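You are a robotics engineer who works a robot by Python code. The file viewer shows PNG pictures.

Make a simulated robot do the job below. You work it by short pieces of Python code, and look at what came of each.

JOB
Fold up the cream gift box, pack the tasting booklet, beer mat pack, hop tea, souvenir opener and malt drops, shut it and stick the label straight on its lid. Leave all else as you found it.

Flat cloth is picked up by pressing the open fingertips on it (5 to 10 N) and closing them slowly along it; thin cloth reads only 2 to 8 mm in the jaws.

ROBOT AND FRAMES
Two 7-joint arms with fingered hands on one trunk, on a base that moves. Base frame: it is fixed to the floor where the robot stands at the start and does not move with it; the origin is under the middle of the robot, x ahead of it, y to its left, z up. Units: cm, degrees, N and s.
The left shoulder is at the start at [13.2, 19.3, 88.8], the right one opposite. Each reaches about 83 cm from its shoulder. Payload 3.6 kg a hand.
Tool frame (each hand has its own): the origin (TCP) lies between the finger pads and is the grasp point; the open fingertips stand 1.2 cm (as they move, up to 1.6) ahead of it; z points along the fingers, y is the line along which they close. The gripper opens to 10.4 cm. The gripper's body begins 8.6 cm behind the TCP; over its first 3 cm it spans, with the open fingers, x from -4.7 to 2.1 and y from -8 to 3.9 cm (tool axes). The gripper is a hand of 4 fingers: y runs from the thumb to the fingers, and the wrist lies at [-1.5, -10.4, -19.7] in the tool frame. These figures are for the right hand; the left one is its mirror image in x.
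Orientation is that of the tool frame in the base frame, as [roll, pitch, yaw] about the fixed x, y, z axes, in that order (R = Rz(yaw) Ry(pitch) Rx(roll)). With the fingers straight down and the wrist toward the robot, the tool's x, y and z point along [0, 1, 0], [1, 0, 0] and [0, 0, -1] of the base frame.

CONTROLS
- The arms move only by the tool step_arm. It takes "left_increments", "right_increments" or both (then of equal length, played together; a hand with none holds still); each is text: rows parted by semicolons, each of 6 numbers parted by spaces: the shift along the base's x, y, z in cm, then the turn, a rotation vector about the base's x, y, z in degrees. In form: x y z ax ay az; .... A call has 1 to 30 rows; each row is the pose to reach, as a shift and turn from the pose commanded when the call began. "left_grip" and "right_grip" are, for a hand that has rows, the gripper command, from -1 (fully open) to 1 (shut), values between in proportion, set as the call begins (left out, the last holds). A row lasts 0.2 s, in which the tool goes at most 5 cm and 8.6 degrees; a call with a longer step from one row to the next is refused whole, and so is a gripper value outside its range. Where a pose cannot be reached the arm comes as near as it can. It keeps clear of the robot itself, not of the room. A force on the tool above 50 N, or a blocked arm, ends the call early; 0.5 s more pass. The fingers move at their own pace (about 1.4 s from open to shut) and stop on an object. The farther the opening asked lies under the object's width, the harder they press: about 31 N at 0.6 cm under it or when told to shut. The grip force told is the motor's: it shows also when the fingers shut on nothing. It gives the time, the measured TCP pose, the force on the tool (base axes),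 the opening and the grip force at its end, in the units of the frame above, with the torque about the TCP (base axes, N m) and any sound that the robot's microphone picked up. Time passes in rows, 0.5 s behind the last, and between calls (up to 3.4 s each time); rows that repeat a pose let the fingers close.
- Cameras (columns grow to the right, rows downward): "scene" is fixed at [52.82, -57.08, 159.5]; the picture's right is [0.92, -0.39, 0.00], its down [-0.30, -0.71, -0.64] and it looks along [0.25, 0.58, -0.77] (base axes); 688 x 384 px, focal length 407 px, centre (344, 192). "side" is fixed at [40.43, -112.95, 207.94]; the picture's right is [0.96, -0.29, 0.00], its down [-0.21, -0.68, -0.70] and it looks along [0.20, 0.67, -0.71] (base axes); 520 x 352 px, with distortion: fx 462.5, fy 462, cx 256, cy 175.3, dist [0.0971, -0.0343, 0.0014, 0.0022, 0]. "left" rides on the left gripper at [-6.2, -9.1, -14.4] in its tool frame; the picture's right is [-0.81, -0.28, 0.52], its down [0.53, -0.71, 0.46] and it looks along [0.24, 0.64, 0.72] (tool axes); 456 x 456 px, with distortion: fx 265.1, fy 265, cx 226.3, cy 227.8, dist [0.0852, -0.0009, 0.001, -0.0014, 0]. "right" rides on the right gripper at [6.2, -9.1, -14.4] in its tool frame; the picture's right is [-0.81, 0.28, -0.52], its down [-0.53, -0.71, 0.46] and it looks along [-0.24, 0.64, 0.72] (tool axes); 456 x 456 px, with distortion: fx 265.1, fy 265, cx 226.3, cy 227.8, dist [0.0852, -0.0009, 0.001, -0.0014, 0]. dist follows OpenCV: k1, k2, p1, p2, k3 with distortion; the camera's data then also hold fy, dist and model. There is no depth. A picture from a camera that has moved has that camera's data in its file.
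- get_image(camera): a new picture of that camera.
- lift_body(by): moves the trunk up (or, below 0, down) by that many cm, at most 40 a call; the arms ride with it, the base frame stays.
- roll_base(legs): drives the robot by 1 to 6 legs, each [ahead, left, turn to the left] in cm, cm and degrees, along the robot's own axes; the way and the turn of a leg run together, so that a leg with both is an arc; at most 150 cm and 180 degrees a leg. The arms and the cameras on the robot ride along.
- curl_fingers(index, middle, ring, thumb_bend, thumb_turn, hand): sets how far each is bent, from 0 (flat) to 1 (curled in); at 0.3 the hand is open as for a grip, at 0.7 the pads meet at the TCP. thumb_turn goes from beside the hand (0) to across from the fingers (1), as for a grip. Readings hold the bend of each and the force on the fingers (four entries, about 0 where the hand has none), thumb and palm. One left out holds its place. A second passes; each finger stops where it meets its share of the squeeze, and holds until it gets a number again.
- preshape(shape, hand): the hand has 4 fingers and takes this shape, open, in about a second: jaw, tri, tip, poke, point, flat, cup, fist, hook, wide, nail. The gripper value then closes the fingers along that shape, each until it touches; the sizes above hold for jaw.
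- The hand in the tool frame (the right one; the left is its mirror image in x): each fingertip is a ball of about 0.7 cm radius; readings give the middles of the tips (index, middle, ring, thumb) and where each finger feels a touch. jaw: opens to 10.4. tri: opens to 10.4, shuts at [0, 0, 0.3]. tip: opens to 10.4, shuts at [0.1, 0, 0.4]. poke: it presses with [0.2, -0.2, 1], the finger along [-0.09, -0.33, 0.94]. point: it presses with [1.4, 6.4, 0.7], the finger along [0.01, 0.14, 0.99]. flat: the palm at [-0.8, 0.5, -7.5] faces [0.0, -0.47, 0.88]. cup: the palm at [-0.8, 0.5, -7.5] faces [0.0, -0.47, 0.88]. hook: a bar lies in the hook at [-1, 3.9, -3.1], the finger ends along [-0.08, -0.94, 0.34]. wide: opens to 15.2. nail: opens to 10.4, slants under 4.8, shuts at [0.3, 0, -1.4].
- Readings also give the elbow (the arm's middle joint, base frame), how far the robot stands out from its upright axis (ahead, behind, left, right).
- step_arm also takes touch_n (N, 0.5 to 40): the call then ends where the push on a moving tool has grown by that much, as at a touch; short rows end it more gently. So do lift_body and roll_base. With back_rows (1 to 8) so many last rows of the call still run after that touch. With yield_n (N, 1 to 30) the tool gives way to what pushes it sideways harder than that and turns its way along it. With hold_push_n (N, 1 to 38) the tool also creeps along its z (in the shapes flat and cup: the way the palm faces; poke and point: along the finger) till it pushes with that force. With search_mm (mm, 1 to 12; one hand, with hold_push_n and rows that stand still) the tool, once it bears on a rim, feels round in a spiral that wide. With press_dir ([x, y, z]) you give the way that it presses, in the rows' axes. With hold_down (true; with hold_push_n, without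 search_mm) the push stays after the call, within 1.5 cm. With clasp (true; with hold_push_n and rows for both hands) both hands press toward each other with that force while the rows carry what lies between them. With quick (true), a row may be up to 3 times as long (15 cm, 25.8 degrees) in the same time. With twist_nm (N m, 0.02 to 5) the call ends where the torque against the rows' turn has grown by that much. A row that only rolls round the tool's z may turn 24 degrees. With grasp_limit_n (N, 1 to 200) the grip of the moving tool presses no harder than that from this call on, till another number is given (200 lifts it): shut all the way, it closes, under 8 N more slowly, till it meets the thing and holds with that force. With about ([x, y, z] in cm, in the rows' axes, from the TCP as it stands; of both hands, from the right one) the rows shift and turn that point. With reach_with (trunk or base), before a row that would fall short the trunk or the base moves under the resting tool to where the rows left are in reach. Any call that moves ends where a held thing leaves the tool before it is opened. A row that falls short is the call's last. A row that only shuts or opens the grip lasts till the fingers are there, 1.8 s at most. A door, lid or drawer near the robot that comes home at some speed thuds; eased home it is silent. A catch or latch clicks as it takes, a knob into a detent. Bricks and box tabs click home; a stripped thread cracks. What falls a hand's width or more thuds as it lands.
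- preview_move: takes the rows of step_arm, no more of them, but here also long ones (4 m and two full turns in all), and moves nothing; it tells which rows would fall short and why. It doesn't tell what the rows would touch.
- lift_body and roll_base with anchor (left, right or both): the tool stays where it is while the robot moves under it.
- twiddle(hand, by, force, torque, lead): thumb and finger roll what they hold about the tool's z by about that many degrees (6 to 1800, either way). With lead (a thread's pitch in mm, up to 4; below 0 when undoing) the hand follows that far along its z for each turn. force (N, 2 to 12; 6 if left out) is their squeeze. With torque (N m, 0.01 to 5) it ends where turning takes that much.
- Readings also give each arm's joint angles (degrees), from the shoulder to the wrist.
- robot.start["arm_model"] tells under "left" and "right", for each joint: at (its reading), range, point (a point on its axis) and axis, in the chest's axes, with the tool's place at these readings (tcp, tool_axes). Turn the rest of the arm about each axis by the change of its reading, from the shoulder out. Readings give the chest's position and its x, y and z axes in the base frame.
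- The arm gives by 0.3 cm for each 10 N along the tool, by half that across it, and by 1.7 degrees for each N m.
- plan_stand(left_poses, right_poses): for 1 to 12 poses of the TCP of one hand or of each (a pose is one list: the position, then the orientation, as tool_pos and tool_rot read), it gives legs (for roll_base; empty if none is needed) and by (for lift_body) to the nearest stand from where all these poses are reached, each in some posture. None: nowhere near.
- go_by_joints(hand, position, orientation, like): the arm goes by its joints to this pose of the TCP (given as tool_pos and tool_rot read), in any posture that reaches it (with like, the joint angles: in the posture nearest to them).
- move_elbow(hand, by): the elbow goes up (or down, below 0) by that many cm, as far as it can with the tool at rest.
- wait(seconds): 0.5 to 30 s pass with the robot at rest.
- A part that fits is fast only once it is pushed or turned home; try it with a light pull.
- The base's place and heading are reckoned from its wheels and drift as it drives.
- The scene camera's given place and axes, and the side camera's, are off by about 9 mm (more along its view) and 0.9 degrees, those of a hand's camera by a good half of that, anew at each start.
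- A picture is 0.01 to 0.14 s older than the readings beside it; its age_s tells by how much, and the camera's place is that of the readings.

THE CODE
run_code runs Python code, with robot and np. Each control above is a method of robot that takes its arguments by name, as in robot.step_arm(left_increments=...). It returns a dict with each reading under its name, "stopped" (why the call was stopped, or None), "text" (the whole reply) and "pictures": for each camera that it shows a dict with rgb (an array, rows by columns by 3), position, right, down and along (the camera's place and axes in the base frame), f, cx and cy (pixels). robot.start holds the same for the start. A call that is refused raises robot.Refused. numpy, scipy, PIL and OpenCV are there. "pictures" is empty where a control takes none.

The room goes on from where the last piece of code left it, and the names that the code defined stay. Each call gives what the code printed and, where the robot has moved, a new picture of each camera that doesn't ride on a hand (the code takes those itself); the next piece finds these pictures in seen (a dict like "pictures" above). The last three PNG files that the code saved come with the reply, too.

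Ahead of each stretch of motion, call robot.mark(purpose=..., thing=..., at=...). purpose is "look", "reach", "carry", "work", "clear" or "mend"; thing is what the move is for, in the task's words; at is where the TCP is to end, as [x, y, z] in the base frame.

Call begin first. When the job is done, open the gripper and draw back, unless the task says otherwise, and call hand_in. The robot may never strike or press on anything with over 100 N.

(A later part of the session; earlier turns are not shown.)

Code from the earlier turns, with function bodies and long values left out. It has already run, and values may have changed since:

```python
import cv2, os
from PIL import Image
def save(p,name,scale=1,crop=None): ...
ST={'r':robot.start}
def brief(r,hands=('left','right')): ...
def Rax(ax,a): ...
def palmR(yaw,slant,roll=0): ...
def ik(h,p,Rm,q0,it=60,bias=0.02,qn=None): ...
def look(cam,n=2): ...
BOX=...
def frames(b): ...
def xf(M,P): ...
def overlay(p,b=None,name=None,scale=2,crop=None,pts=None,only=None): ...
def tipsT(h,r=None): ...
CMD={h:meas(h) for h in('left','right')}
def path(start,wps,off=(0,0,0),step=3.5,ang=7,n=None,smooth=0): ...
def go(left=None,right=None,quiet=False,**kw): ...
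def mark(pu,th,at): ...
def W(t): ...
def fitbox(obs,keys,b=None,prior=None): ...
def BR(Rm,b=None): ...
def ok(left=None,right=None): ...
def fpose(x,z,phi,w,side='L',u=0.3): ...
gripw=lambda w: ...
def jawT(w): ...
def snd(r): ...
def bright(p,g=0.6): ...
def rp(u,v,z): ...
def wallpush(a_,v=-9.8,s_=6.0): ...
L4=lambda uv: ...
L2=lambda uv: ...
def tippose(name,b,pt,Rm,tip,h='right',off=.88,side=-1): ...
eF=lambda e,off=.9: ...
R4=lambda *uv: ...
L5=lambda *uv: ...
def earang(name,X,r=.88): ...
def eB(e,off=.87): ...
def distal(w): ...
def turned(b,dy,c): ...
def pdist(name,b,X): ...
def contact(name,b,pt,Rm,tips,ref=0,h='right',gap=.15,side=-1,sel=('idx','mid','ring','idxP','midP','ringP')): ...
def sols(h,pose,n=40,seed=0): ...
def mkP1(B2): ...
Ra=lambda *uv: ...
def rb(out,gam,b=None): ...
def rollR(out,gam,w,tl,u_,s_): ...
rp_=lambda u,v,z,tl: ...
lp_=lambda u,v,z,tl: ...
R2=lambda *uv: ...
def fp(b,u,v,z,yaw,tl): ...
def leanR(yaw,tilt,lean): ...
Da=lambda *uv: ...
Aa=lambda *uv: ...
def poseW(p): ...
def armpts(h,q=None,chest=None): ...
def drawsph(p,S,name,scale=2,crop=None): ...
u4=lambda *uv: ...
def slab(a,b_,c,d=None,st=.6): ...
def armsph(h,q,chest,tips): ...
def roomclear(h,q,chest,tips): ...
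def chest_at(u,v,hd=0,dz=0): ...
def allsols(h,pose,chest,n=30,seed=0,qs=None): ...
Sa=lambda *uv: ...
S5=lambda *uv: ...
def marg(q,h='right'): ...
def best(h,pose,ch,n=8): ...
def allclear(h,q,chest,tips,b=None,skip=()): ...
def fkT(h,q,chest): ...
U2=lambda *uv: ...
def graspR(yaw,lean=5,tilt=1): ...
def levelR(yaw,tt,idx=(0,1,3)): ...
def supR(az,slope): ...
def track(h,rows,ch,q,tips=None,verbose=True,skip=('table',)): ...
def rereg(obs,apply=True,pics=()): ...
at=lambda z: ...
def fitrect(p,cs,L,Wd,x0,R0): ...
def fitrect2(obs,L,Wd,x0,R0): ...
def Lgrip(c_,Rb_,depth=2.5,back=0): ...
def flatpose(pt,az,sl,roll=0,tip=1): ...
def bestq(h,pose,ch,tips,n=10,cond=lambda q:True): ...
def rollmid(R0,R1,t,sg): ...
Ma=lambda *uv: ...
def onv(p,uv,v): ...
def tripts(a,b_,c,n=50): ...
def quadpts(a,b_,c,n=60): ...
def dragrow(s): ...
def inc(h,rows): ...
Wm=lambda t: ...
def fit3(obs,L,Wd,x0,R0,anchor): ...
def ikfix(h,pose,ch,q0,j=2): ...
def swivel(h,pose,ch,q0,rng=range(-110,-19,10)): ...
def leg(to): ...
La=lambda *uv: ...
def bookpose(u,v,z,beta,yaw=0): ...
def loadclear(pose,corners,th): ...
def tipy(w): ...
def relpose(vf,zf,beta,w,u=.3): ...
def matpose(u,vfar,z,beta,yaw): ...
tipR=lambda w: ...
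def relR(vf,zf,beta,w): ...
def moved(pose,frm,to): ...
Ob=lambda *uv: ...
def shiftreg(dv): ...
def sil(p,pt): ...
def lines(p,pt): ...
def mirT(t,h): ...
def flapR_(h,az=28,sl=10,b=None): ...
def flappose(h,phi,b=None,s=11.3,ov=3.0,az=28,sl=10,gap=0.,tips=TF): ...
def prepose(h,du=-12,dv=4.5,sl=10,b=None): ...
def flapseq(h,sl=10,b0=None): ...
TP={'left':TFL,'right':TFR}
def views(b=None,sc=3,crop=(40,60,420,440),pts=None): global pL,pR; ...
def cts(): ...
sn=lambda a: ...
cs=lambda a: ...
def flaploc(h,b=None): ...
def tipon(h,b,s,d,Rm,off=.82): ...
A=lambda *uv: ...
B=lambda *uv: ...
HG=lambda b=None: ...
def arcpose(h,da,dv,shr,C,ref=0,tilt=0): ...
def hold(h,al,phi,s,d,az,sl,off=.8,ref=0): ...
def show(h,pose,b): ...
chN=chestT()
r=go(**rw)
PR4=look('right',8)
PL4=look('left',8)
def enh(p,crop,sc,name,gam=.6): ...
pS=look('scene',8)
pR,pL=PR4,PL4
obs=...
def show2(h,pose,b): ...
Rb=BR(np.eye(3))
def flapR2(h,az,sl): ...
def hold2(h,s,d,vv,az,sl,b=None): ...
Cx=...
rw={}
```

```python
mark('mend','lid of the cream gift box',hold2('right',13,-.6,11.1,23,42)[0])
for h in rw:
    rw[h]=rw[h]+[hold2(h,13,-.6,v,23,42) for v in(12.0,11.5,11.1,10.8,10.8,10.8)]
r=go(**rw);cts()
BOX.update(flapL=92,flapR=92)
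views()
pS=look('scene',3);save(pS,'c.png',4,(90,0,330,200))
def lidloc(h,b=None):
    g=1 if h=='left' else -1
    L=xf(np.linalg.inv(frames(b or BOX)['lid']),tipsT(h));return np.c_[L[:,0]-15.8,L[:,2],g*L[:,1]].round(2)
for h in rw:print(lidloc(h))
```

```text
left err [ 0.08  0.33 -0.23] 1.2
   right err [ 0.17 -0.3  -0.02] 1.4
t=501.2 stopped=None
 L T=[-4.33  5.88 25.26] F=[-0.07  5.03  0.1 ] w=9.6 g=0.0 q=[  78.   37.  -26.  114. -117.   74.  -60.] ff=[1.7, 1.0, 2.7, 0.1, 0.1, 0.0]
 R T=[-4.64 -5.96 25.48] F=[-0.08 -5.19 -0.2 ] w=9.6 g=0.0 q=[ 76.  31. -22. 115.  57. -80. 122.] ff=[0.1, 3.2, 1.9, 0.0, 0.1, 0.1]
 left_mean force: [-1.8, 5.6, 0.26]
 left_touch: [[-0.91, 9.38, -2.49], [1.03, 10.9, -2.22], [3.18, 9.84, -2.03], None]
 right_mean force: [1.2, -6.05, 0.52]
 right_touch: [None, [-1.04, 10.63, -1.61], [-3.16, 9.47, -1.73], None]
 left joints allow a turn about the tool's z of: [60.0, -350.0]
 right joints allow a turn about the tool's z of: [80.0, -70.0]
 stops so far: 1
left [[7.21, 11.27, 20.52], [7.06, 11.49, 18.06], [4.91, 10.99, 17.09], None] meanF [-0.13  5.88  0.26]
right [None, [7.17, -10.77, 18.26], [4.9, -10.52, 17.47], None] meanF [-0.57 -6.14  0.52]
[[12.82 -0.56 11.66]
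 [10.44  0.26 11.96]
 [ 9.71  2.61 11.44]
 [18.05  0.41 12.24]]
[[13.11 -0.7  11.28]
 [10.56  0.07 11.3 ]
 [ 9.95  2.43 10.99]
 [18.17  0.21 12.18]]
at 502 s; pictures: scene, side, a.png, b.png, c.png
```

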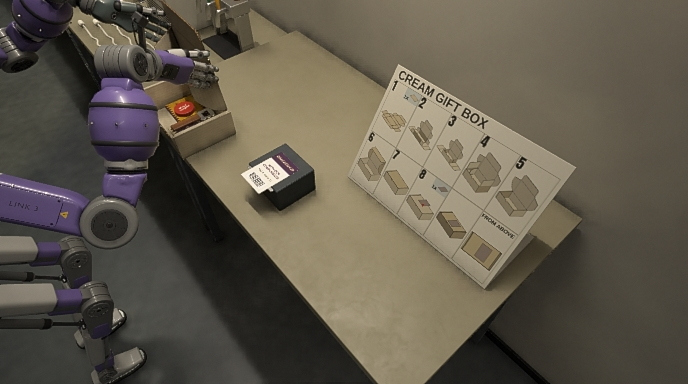

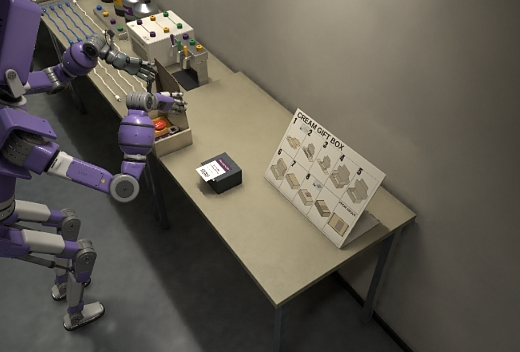

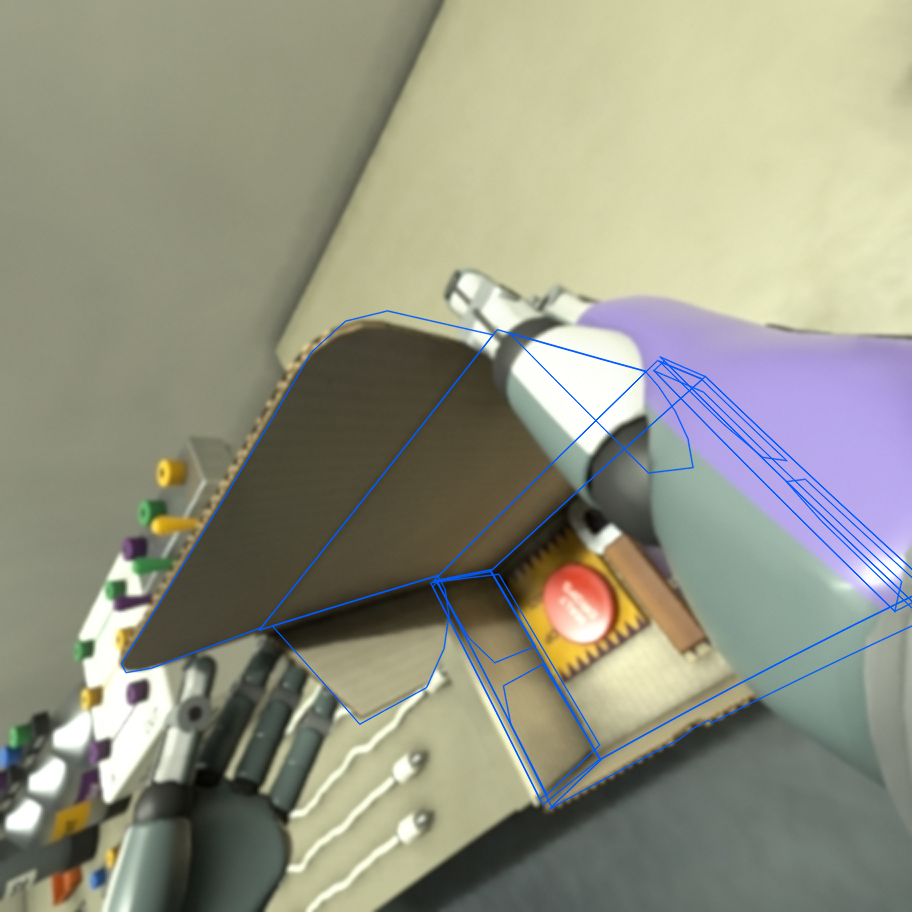

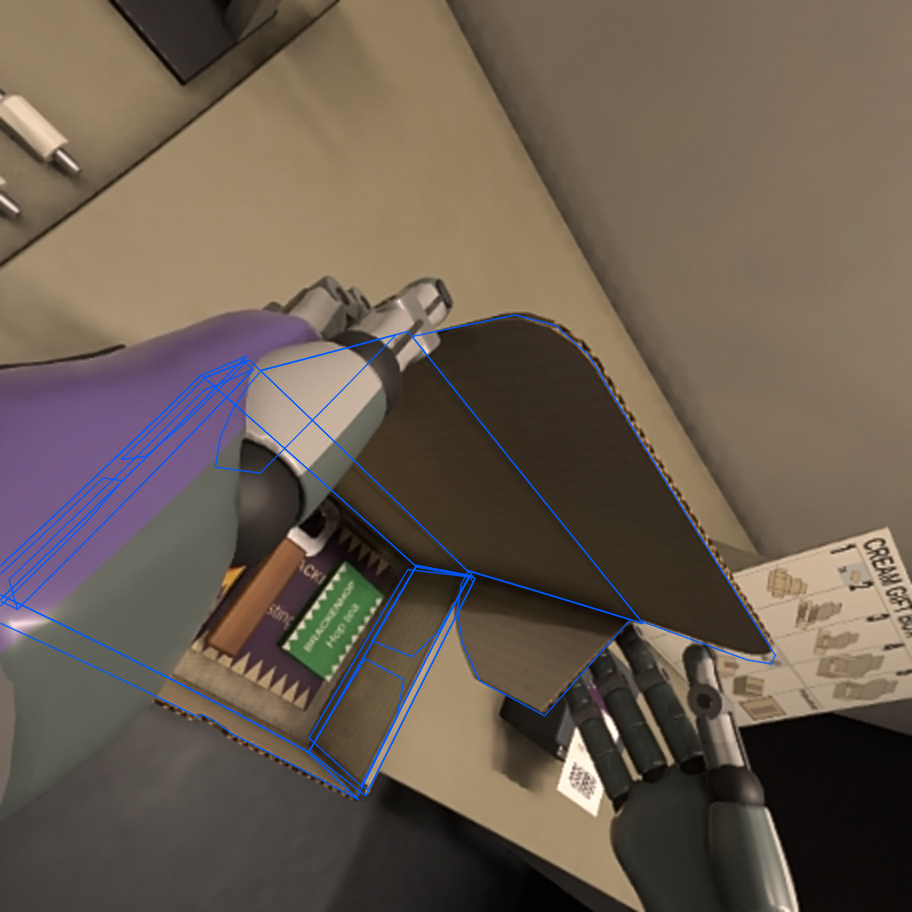

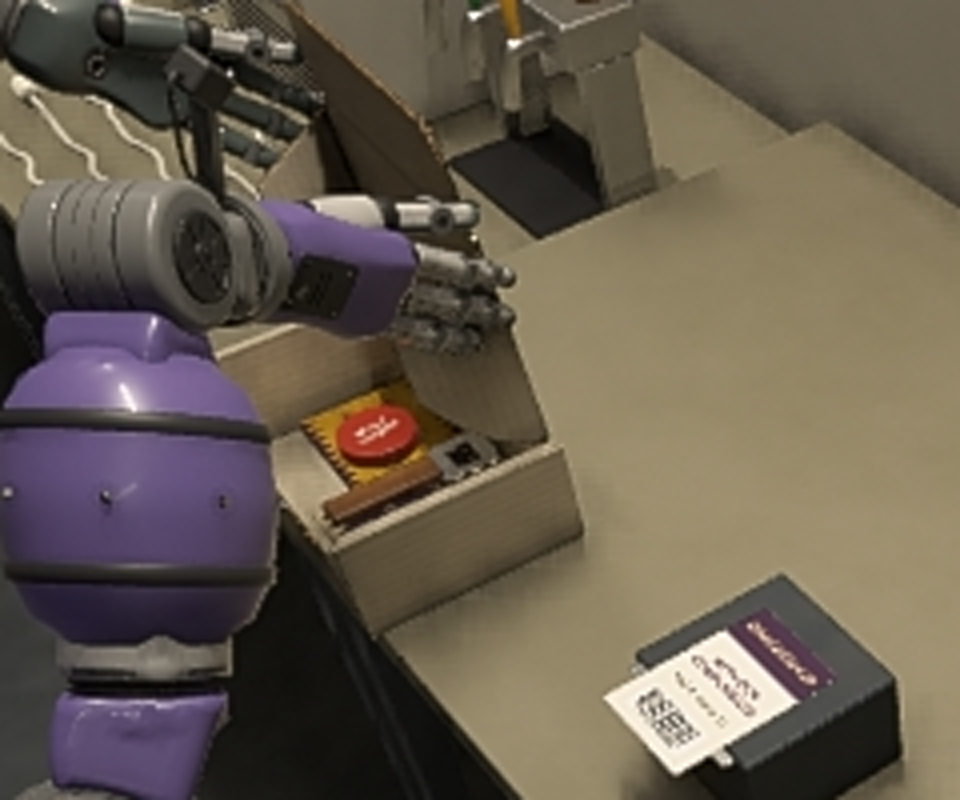

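```python
mark('work','lid of the cream gift box',arcpose('right',45,0,0,{'right':CMD['right']},tilt=42)[0])
C6={h:CMD[h] for h in('left','right')}
rw={}
for h in('left','right'):
    rows=[arcpose(h,da,dv,0,C6,ref=1,tilt=da) for da,dv in((0,.25),(1,.5),(3,.55),(5.5,.55),(8,.55),(10.5,.55),(13,.55),(15.5,.55),(18,.55))]
    rw[h]=rows+rows[-1:]*3
r=go(**rw);cts();print(r['left_wrist_torque'],r['right_wrist_torque'])
b_=dict(BOX,lid=BOX['lid']+18,flapL=97,flapR=97)
views(b_)
pS=look('scene',3);save(pS,'c.png',4,(90,0,330,200))
```

```text
left err [ 0.35  0.83 -0.16] 3.0
   right err [ 0.49 -0.84 -0.09] 3.0
t=504.5 stopped=None
 L T=[-9.21  6.08 22.11] F=[ 0.46 14.57  1.1 ] w=9.6 g=0.1 q=[  57.   41.  -22.  131. -136.   57.  -62.] ff=[3.5, 11.4, 0.0, 0.0, 0.1, 0.0]
 R T=[-9.43 -5.7  22.23] F=[  1.3  -14.26   0.2 ] w=0.0 g=0.1 q=[ 56.  35. -20. 132.  39. -64. 118.] ff=[1.9, 10.8, 0.7, 0.0, 0.0, 0.0]
 left_mean force: [-3.17, 13.05, 1.43]
 left_touch: [[-1.03, 9.19, -2.1], [1.01, 10.57, -1.71], None, None]
 right_mean force: [3.32, -13.18, 0.94]
 right_touch: [[0.97, 9.2, -2.19], [-1.12, 10.55, -1.73], [-3.27, 9.5, -1.77], None]
 left joints allow a turn about the tool's z of: [170.0, -360.0]
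 right joints allow a turn about the tool's z of: [90.0, -360.0]
 stops so far: 1
left [[3.31, 11.06, 19.88], [3.8, 11.18, 17.43], None, None] meanF [ 0.67 13.41  1.43]
right [[3.6, -11.06, 19.92], [4.04, -11.11, 17.43], [2.25, -10.81, 15.88], None] meanF [ -0.56 -13.58   0.94]
[0.64, 0.12, 1.13] [-0.62, -0.2, -1.01]
at 504 s; pictures: scene, side, a.png, b.png, c.png
```

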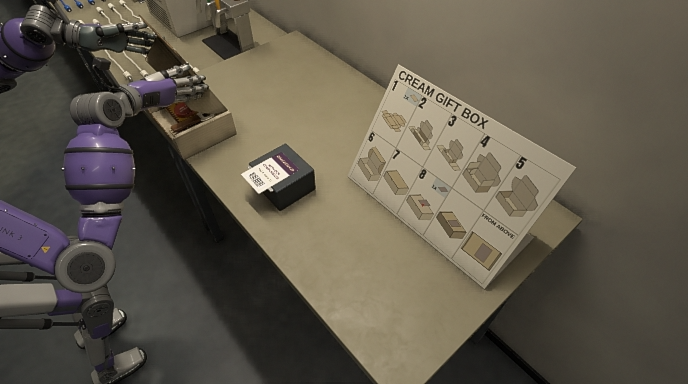

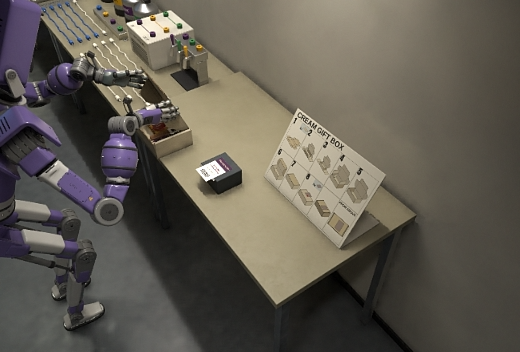

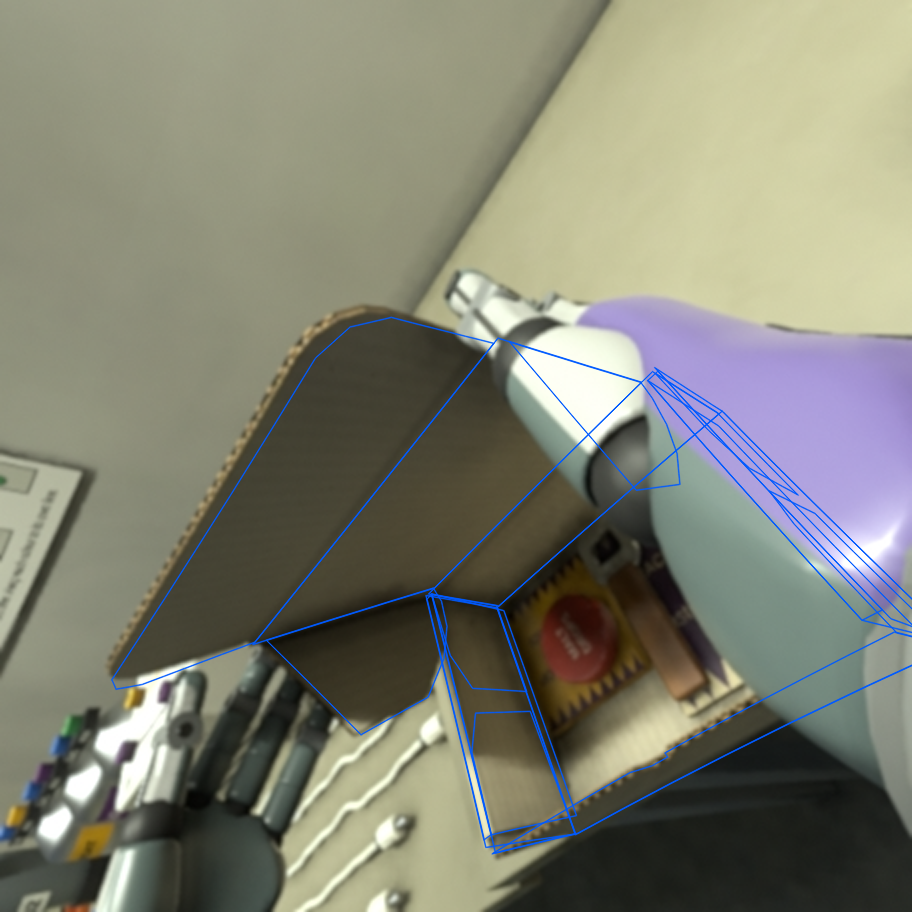

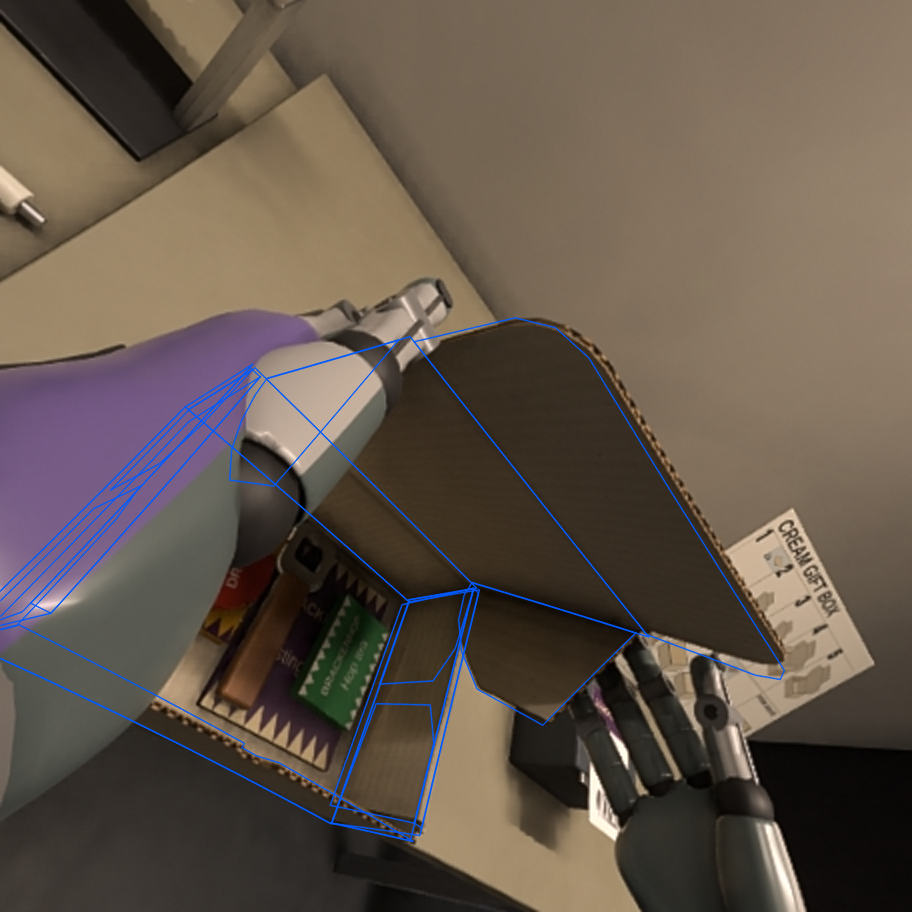

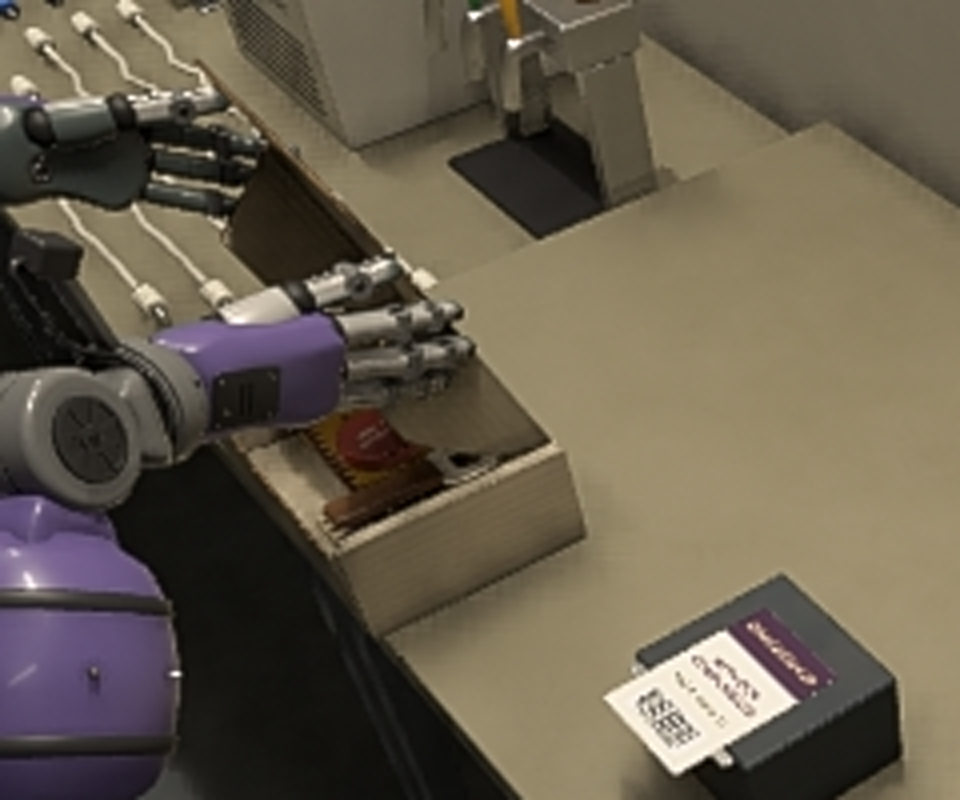

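```python
rw={}
for h in('left','right'):
    rows=[arcpose(h,da,.55,0,C6,ref=1,tilt=da) for da in(20,22.5,25,27.5,30,32.5,35,37)]
    rw[h]=rows+rows[-1:]*3
r=go(**rw,touch_n=4);cts();print(r['left_wrist_torque'],r['right_wrist_torque'])
b_=dict(BOX,lid=BOX['lid']+36,flapL=97,flapR=97)
views(b_)
pS=look('scene',3);save(pS,'c.png',4,(90,0,330,200))
```

```text
left err [0.18 0.8  0.04] 3.2
   right err [ 0.37 -0.85  0.  ] 3.1
t=508.2 stopped=None
 L T=[-13.43   6.24  17.36] F=[-1.08 14.3   2.6 ] w=0.02 g=0.0 q=[  31.   37.  -16.  133. -151.   29.  -78.] ff=[0.7, 13.0, 0.1, 0.0, 0.0, 0.0]
 R T=[-13.63  -5.52  17.41] F=[ -0.58 -15.68   1.7 ] w=9.59 g=0.0 q=[ 31.  33. -18. 135.  22. -34. 105.] ff=[1.7, 13.1, 0.1, 0.0, 0.1, 0.0]
 left_mean force: [-4.55, 13.79, 2.34]
 left_touch: [[-1.02, 9.14, -1.99], [1.03, 10.58, -1.6], None, None]
 right_mean force: [4.29, -15.37, 1.93]
 right_touch: [[1.07, 9.38, -2.18], [-1.0, 10.54, -1.62], None, None]
 left joints allow a turn about the tool's z of: [140.0, -360.0]
 right joints allow a turn about the tool's z of: [110.0, -360.0]
 stops so far: 1
left [[-0.63, 10.92, 17.8], [0.69, 11.07, 15.64], None, None] meanF [-0.44 14.51  2.34]
right [[-0.09, -11.13, 17.87], [1.01, -11.03, 15.7], None, None] meanF [ -0.26 -15.96   1.93]
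[0.36, -0.12, 1.41] [-0.26, -0.19, -1.42]
at 508 s; pictures: scene, side, a.png, b.png, c.png
```

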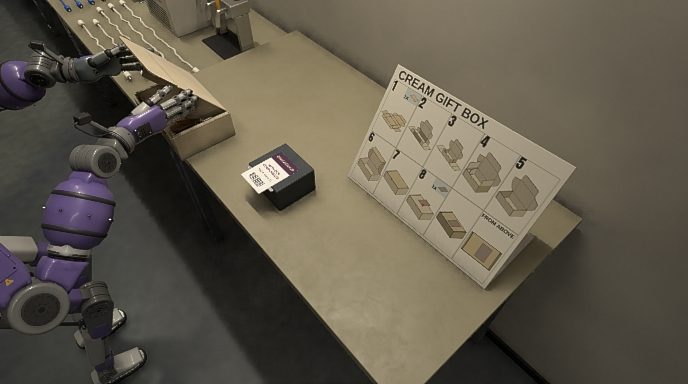

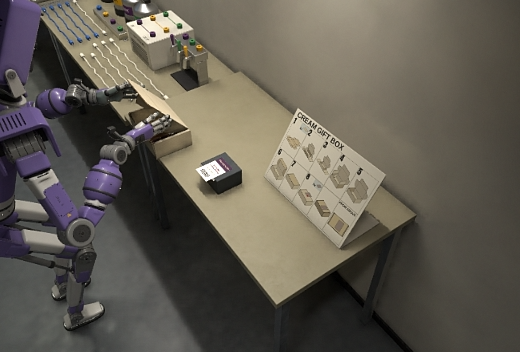

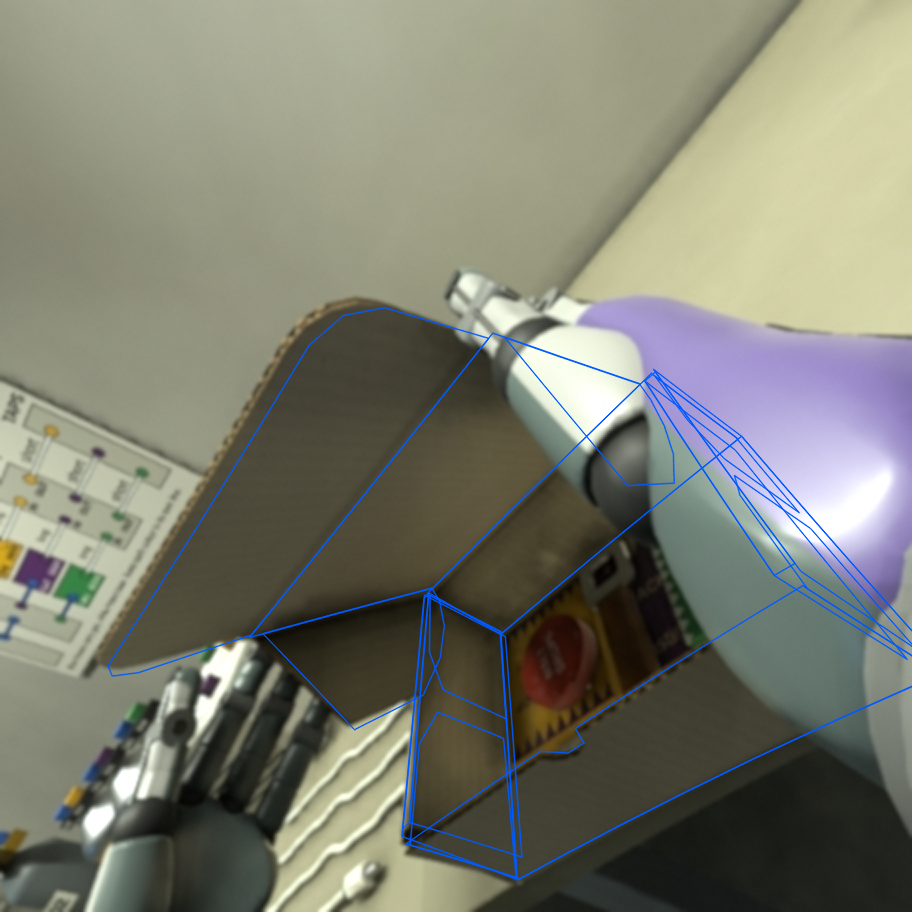

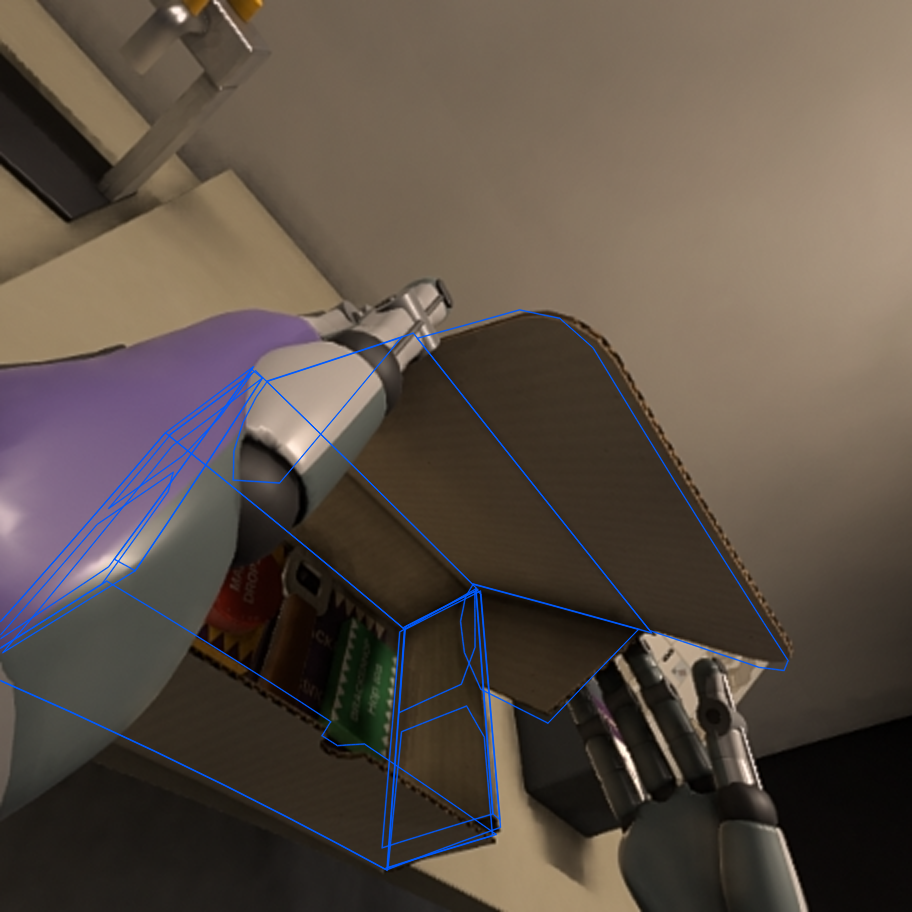

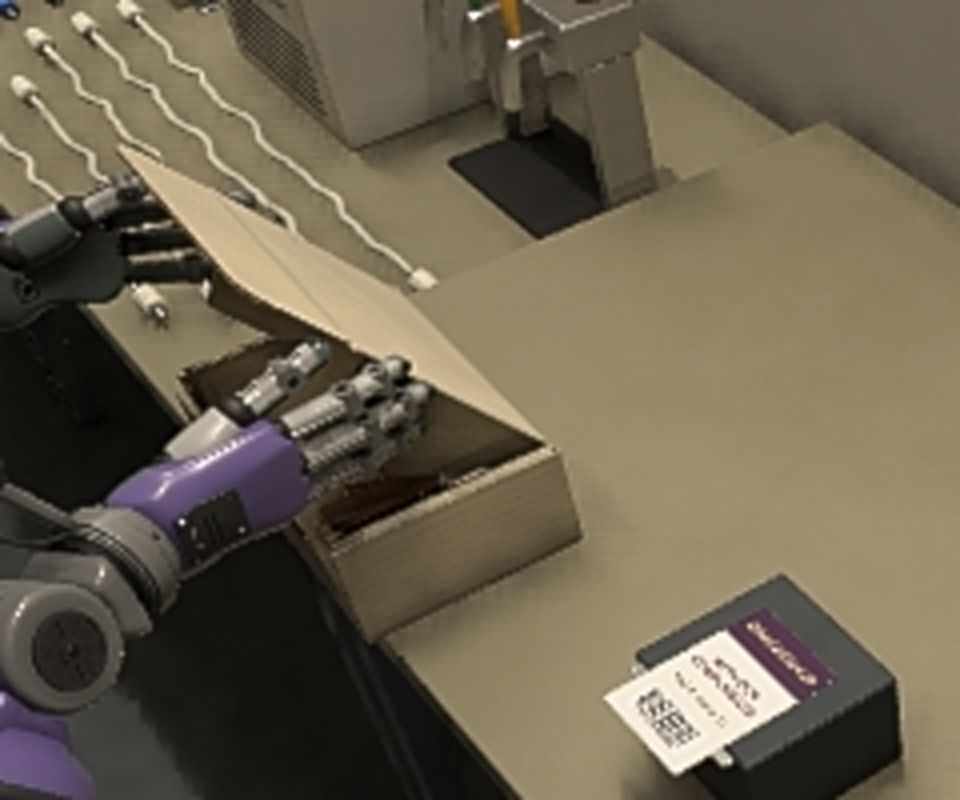

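```python
rw={}
for h in('left','right'):
    rows=[arcpose(h,da,.6,0,C6,ref=1,tilt=37+(da-37)*.15) for da in(39,42,45,48,51,53.5,55)]
    rw[h]=rows+rows[-1:]*3
    q=track(h,rows,chN,np.array(r[h+'_joint angles']),None,verbose=False)
    print(allclear(h,q,chN,TP[h],dict(BOX,lid=BOX['lid']+53,flapL=95,flapR=95),skip=('lid','flapL','flapR')))
print(ok(**rw))
```

```text
6 [-15.7   5.5  14.2] [  25.   39.  -19.  131. -151.   19.  -82.]  
[(0.0, 'tuck', 'th'), (2.0, 'outL', 'ringP'), (2.0, 's1L', 'ringP')]
   6 [-16.1  -4.5  14.3] [ 25.  35. -20. 133.  21. -22. 102.]  
[(-0.0, 'tuck', 'th'), (2.2, 'outR', 'ringP'), (2.2, 's1R', 'ringP')]
True
at 508 s; pictures: scene, side
```

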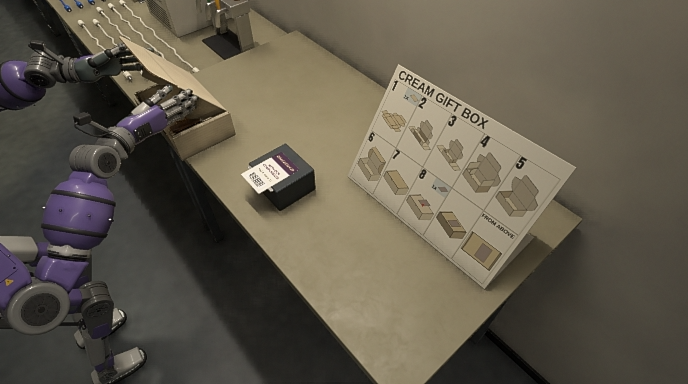

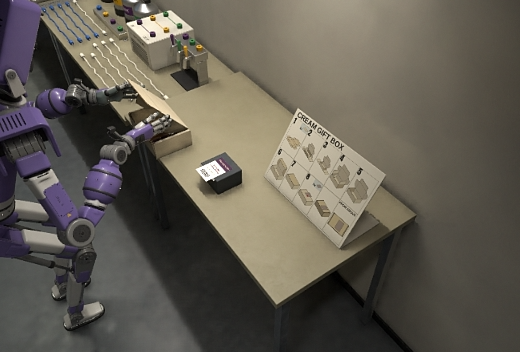

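```python
r=go(**rw,touch_n=4);cts()
b_=dict(BOX,lid=BOX['lid']+53,flapL=95,flapR=95)
views(b_)
pS=look('scene',3);save(pS,'c.png',4,(90,0,330,200))
```

```text
left err [ 0.12  0.37 -0.18] 1.7
   right err [ 0.24 -0.6  -0.02] 2.0
t=510.9 stopped=None
 L T=[-15.61   5.86  14.02] F=[0.91 6.93 0.6 ] w=0.02 g=0.1 q=[  23.   34.  -15.  131. -144.   22.  -93.] ff=[4.1, 4.2, 0.1, 0.1, 0.0, 0.0]
 R T=[-15.88  -5.11  14.31] F=[-0.82 -8.73  0.  ] w=0.0 g=0.0 q=[ 24.  33. -18. 133.  20. -24. 101.] ff=[3.4, 5.2, 0.1, 0.0, 0.1, 0.0]
 left_mean force: [-3.0, 9.35, 1.38]
 left_touch: [[-1.41, 9.96, -2.6], [1.32, 10.08, -0.62], None, None]
 right_mean force: [2.87, -10.48, 0.47]
 right_touch: [[1.25, 9.68, -2.47], [-1.23, 10.11, -0.4], None, None]
 left joints allow a turn about the tool's z of: [130.0, -360.0]
 right joints allow a turn about the tool's z of: [180.0, -360.0]
 stops so far: 1
left [[-2.08, 11.07, 15.13], [-1.44, 9.25, 12.36], None, None] meanF [-0.22  9.82  1.38]
right [[-2.08, -11.05, 15.17], [-1.13, -9.24, 12.63], None, None] meanF [ -0.23 -10.86   0.47]
at 512 s; pictures: scene, side, a.png, b.png, c.png
```

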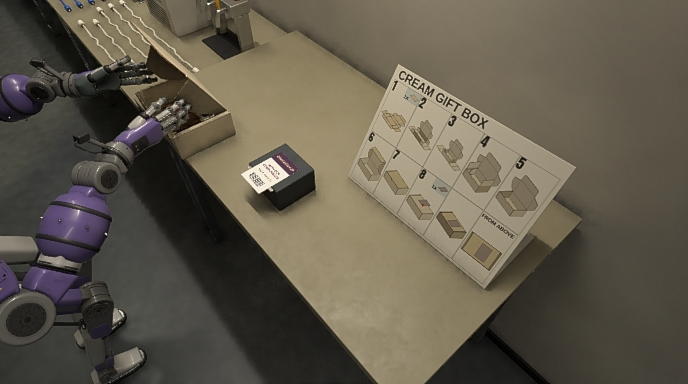

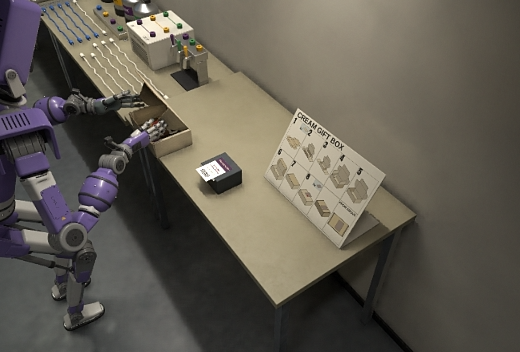

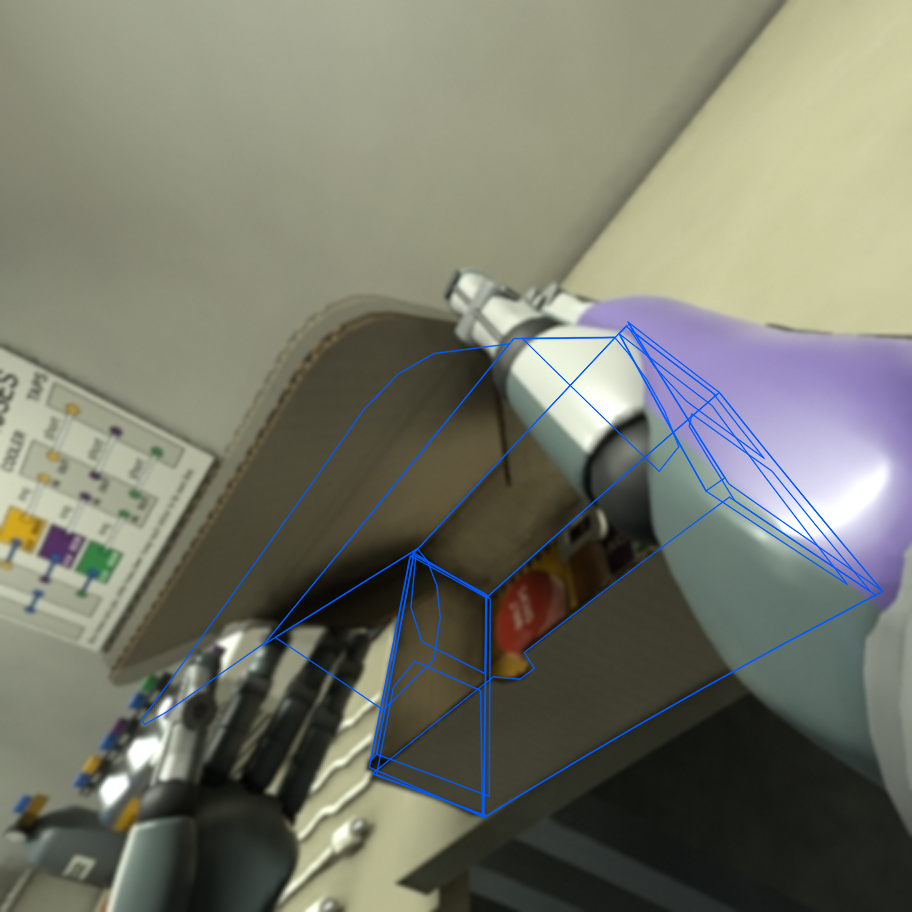

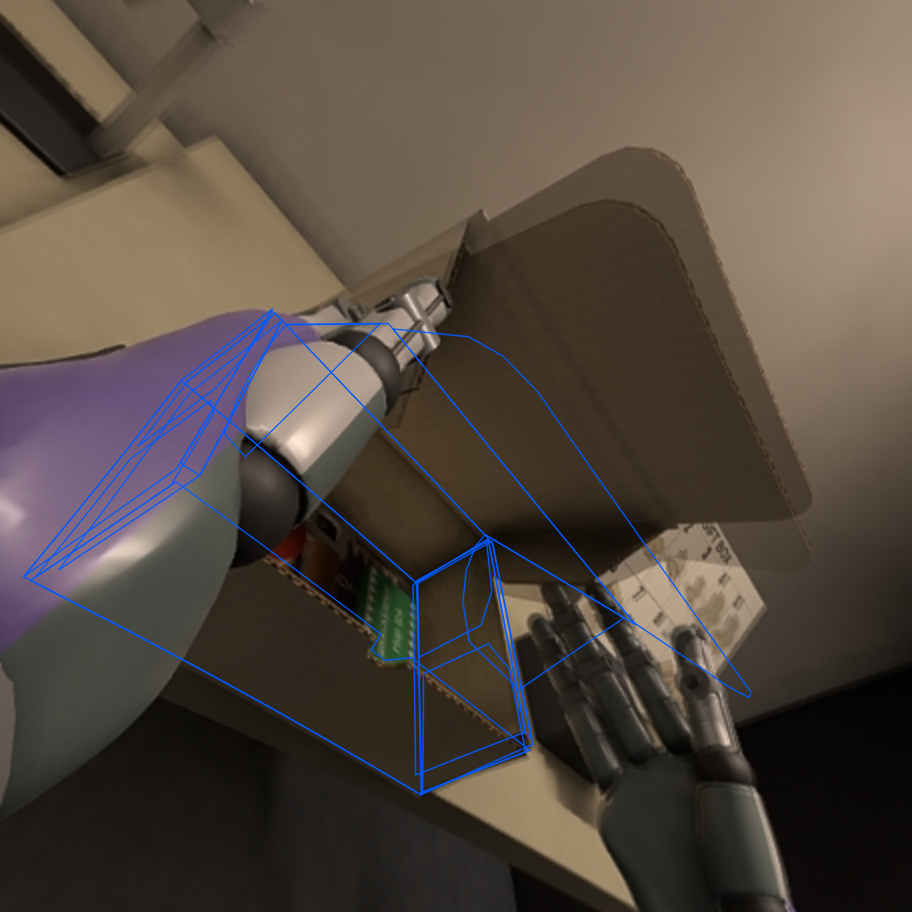

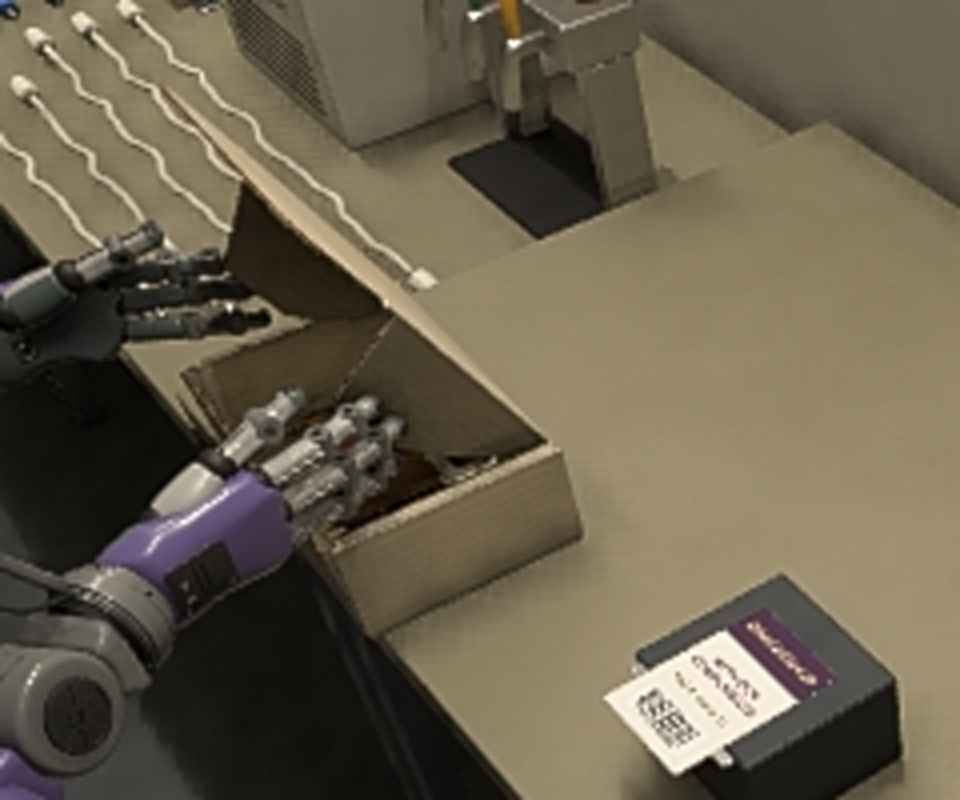

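```python
pR=look('right',3);pL=look('left',3);pS=look('scene',3)
save(pR,'a.png',2);save(pL,'b.png',2);save(pS,'c.png',4,(90,0,330,200))
```

```text
at 512 s; pictures: a.png, b.png, c.png
```

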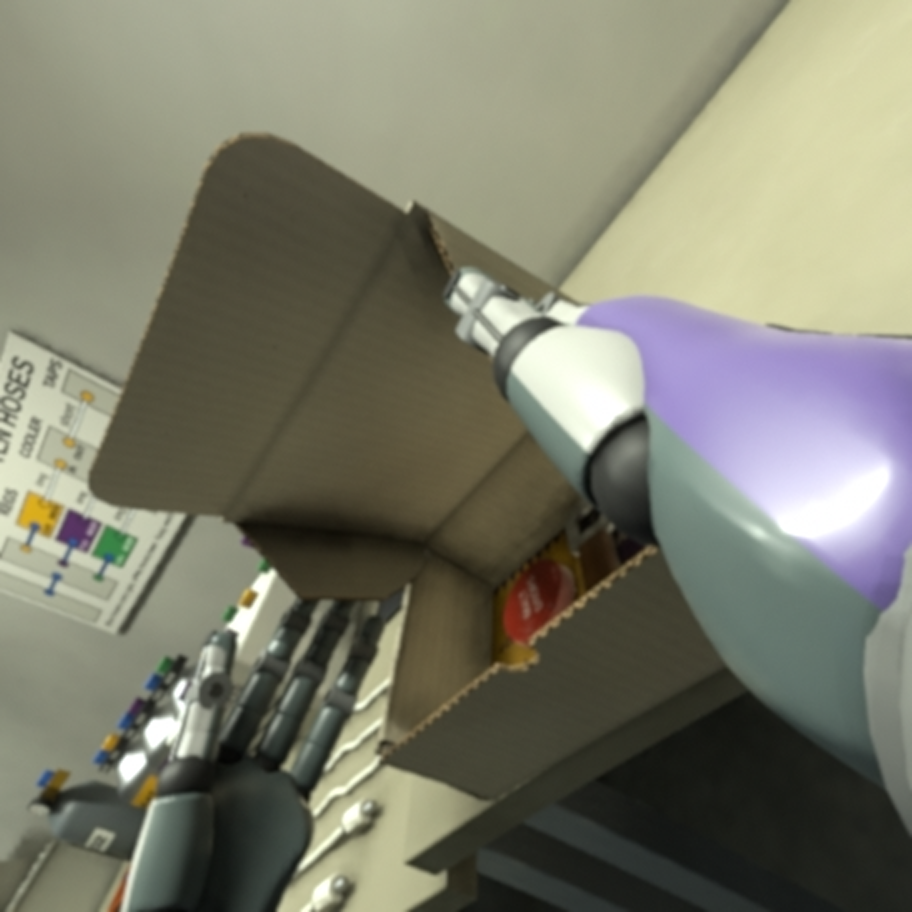

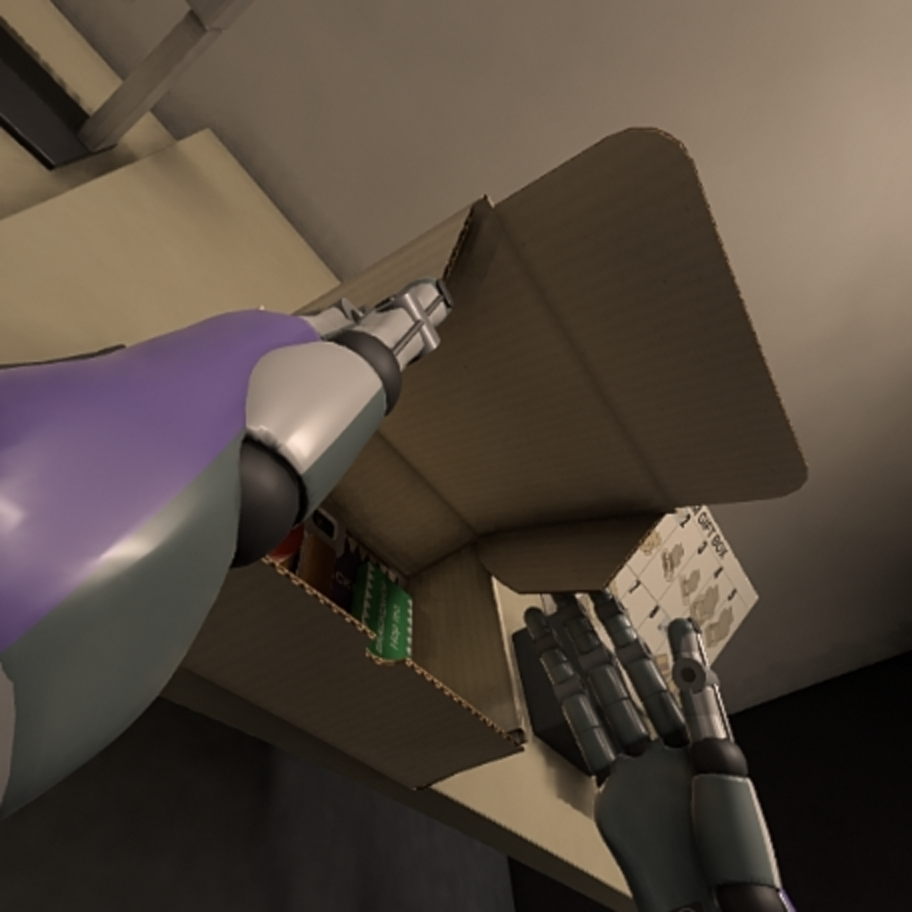

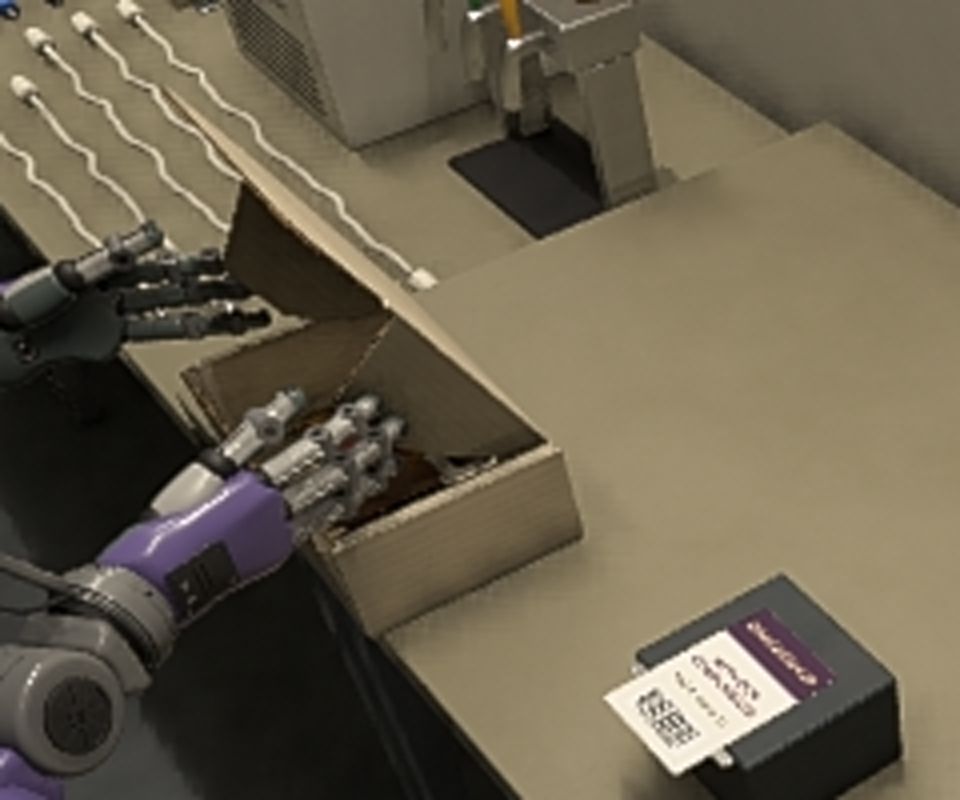

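```python
r=robot.wait(seconds=.6);brief(r);cts()
pR=look('right',3);pL=look('left',3)
obs=[(pR,'lid',(31.2,10.95),U2(226,518)),(pR,'lid',(31.2,-10.95),U2(413,203)),(pR,'lid',(15.8,10.95),U2(428,545)),(pR,'flapL',(28.05,17.9),U2(301,599)),(pR,'flapL',(22.6,17.9),U2(383,599)),(pR,'front',(-15.75,11.8),U2(381,758)),(pR,'base',(-8.13,12.05),U2(491,799)),(pR,'tuck',((38.5,-8.9),(38.5,8.9)),U2(150,320)),(pR,'tuck',((31.2,-10.7),(36.8,-10.7)),U2(300,150)),(pR,'tuck',((31.2,10.7),(36.8,10.7)),U2(130,506)),
(pL,'lid',(31.2,-10.95),U2(674,508)),(pL,'lid',(31.2,10.95),U2(486,196)),(pL,'lid',(15.8,-10.95),U2(476,536)),(pL,'flapR',(28.05,-17.9),U2(604,591)),(pL,'flapR',(22.6,-17.9),U2(521,593)),(pL,'front',(-15.75,-11.8),U2(523,749)),(pL,'base',(-8.13,-12.05),U2(416,789)),(pL,'tuck',((38.5,-8.9),(38.5,8.9)),U2(748,310)),(pL,'tuck',((31.2,10.7),(36.8,10.7)),U2(600,143)),(pL,'tuck',((31.2,-10.7),(36.8,-10.7)),U2(770,497))]
b5=fitbox(obs,['u','v','yaw','z','front','back','lid','tuck','flapL','flapR'],dict(BOX,lid=28,flapL=105,flapR=105),prior={'back':(90.5,.5)})
overlay(pR,b5,'a.png',2);overlay(pL,b5,'b.png',2)
```

```text
t=513.0 stopped=None
 L T=[-15.69   5.47  13.92] F=[-0.18  0.78  0.3 ] w=9.57 g=0.0 q=[  24.   35.  -16.  131. -143.   20.  -93.] ff=[0.0, 0.1, 0.0, 0.0, 0.0, 0.0]
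 R T=[-16.02  -4.57  14.41] F=[ 1.08 -0.22  0.2 ] w=0.0 g=0.2 q=[ 25.  34. -20. 133.  21. -23. 101.] ff=[0.0, 0.1, 0.1, 0.0, 0.1, 0.1]
 left_mean force: [-0.17, 0.02, -0.09]
 right_mean force: [-0.32, -0.15, -0.07]
 stops so far: 1
left [] meanF [-0.16  0.07 -0.09]
right [] meanF [-0.35 -0.05 -0.07]
{'u': -5.1, 'v': 0.0, 'yaw': -3.4, 'z': -0.2, 'front': 86.9, 'back': 93.0, 'lid': 24.0, 'tuck': 3.7, 'flapL': 106.0, 'flapR': 104.8} res [ 0.8 -1.   2.5 -0.3 -0.4 -2.7  0.8  0.   1.   1.1 -0.3  0.6 -0.9  1.4 -0.7  4.3 -0.6  1.5 -0.1 -0.4 -2.2  2.1 -1.  -0.6 -0.2  0.3  0.4  0.4 -0.8 -0.   0.9
  0.4 -6.8  0.3  5.1]
at 513 s; pictures: scene, side, a.png, b.png
```

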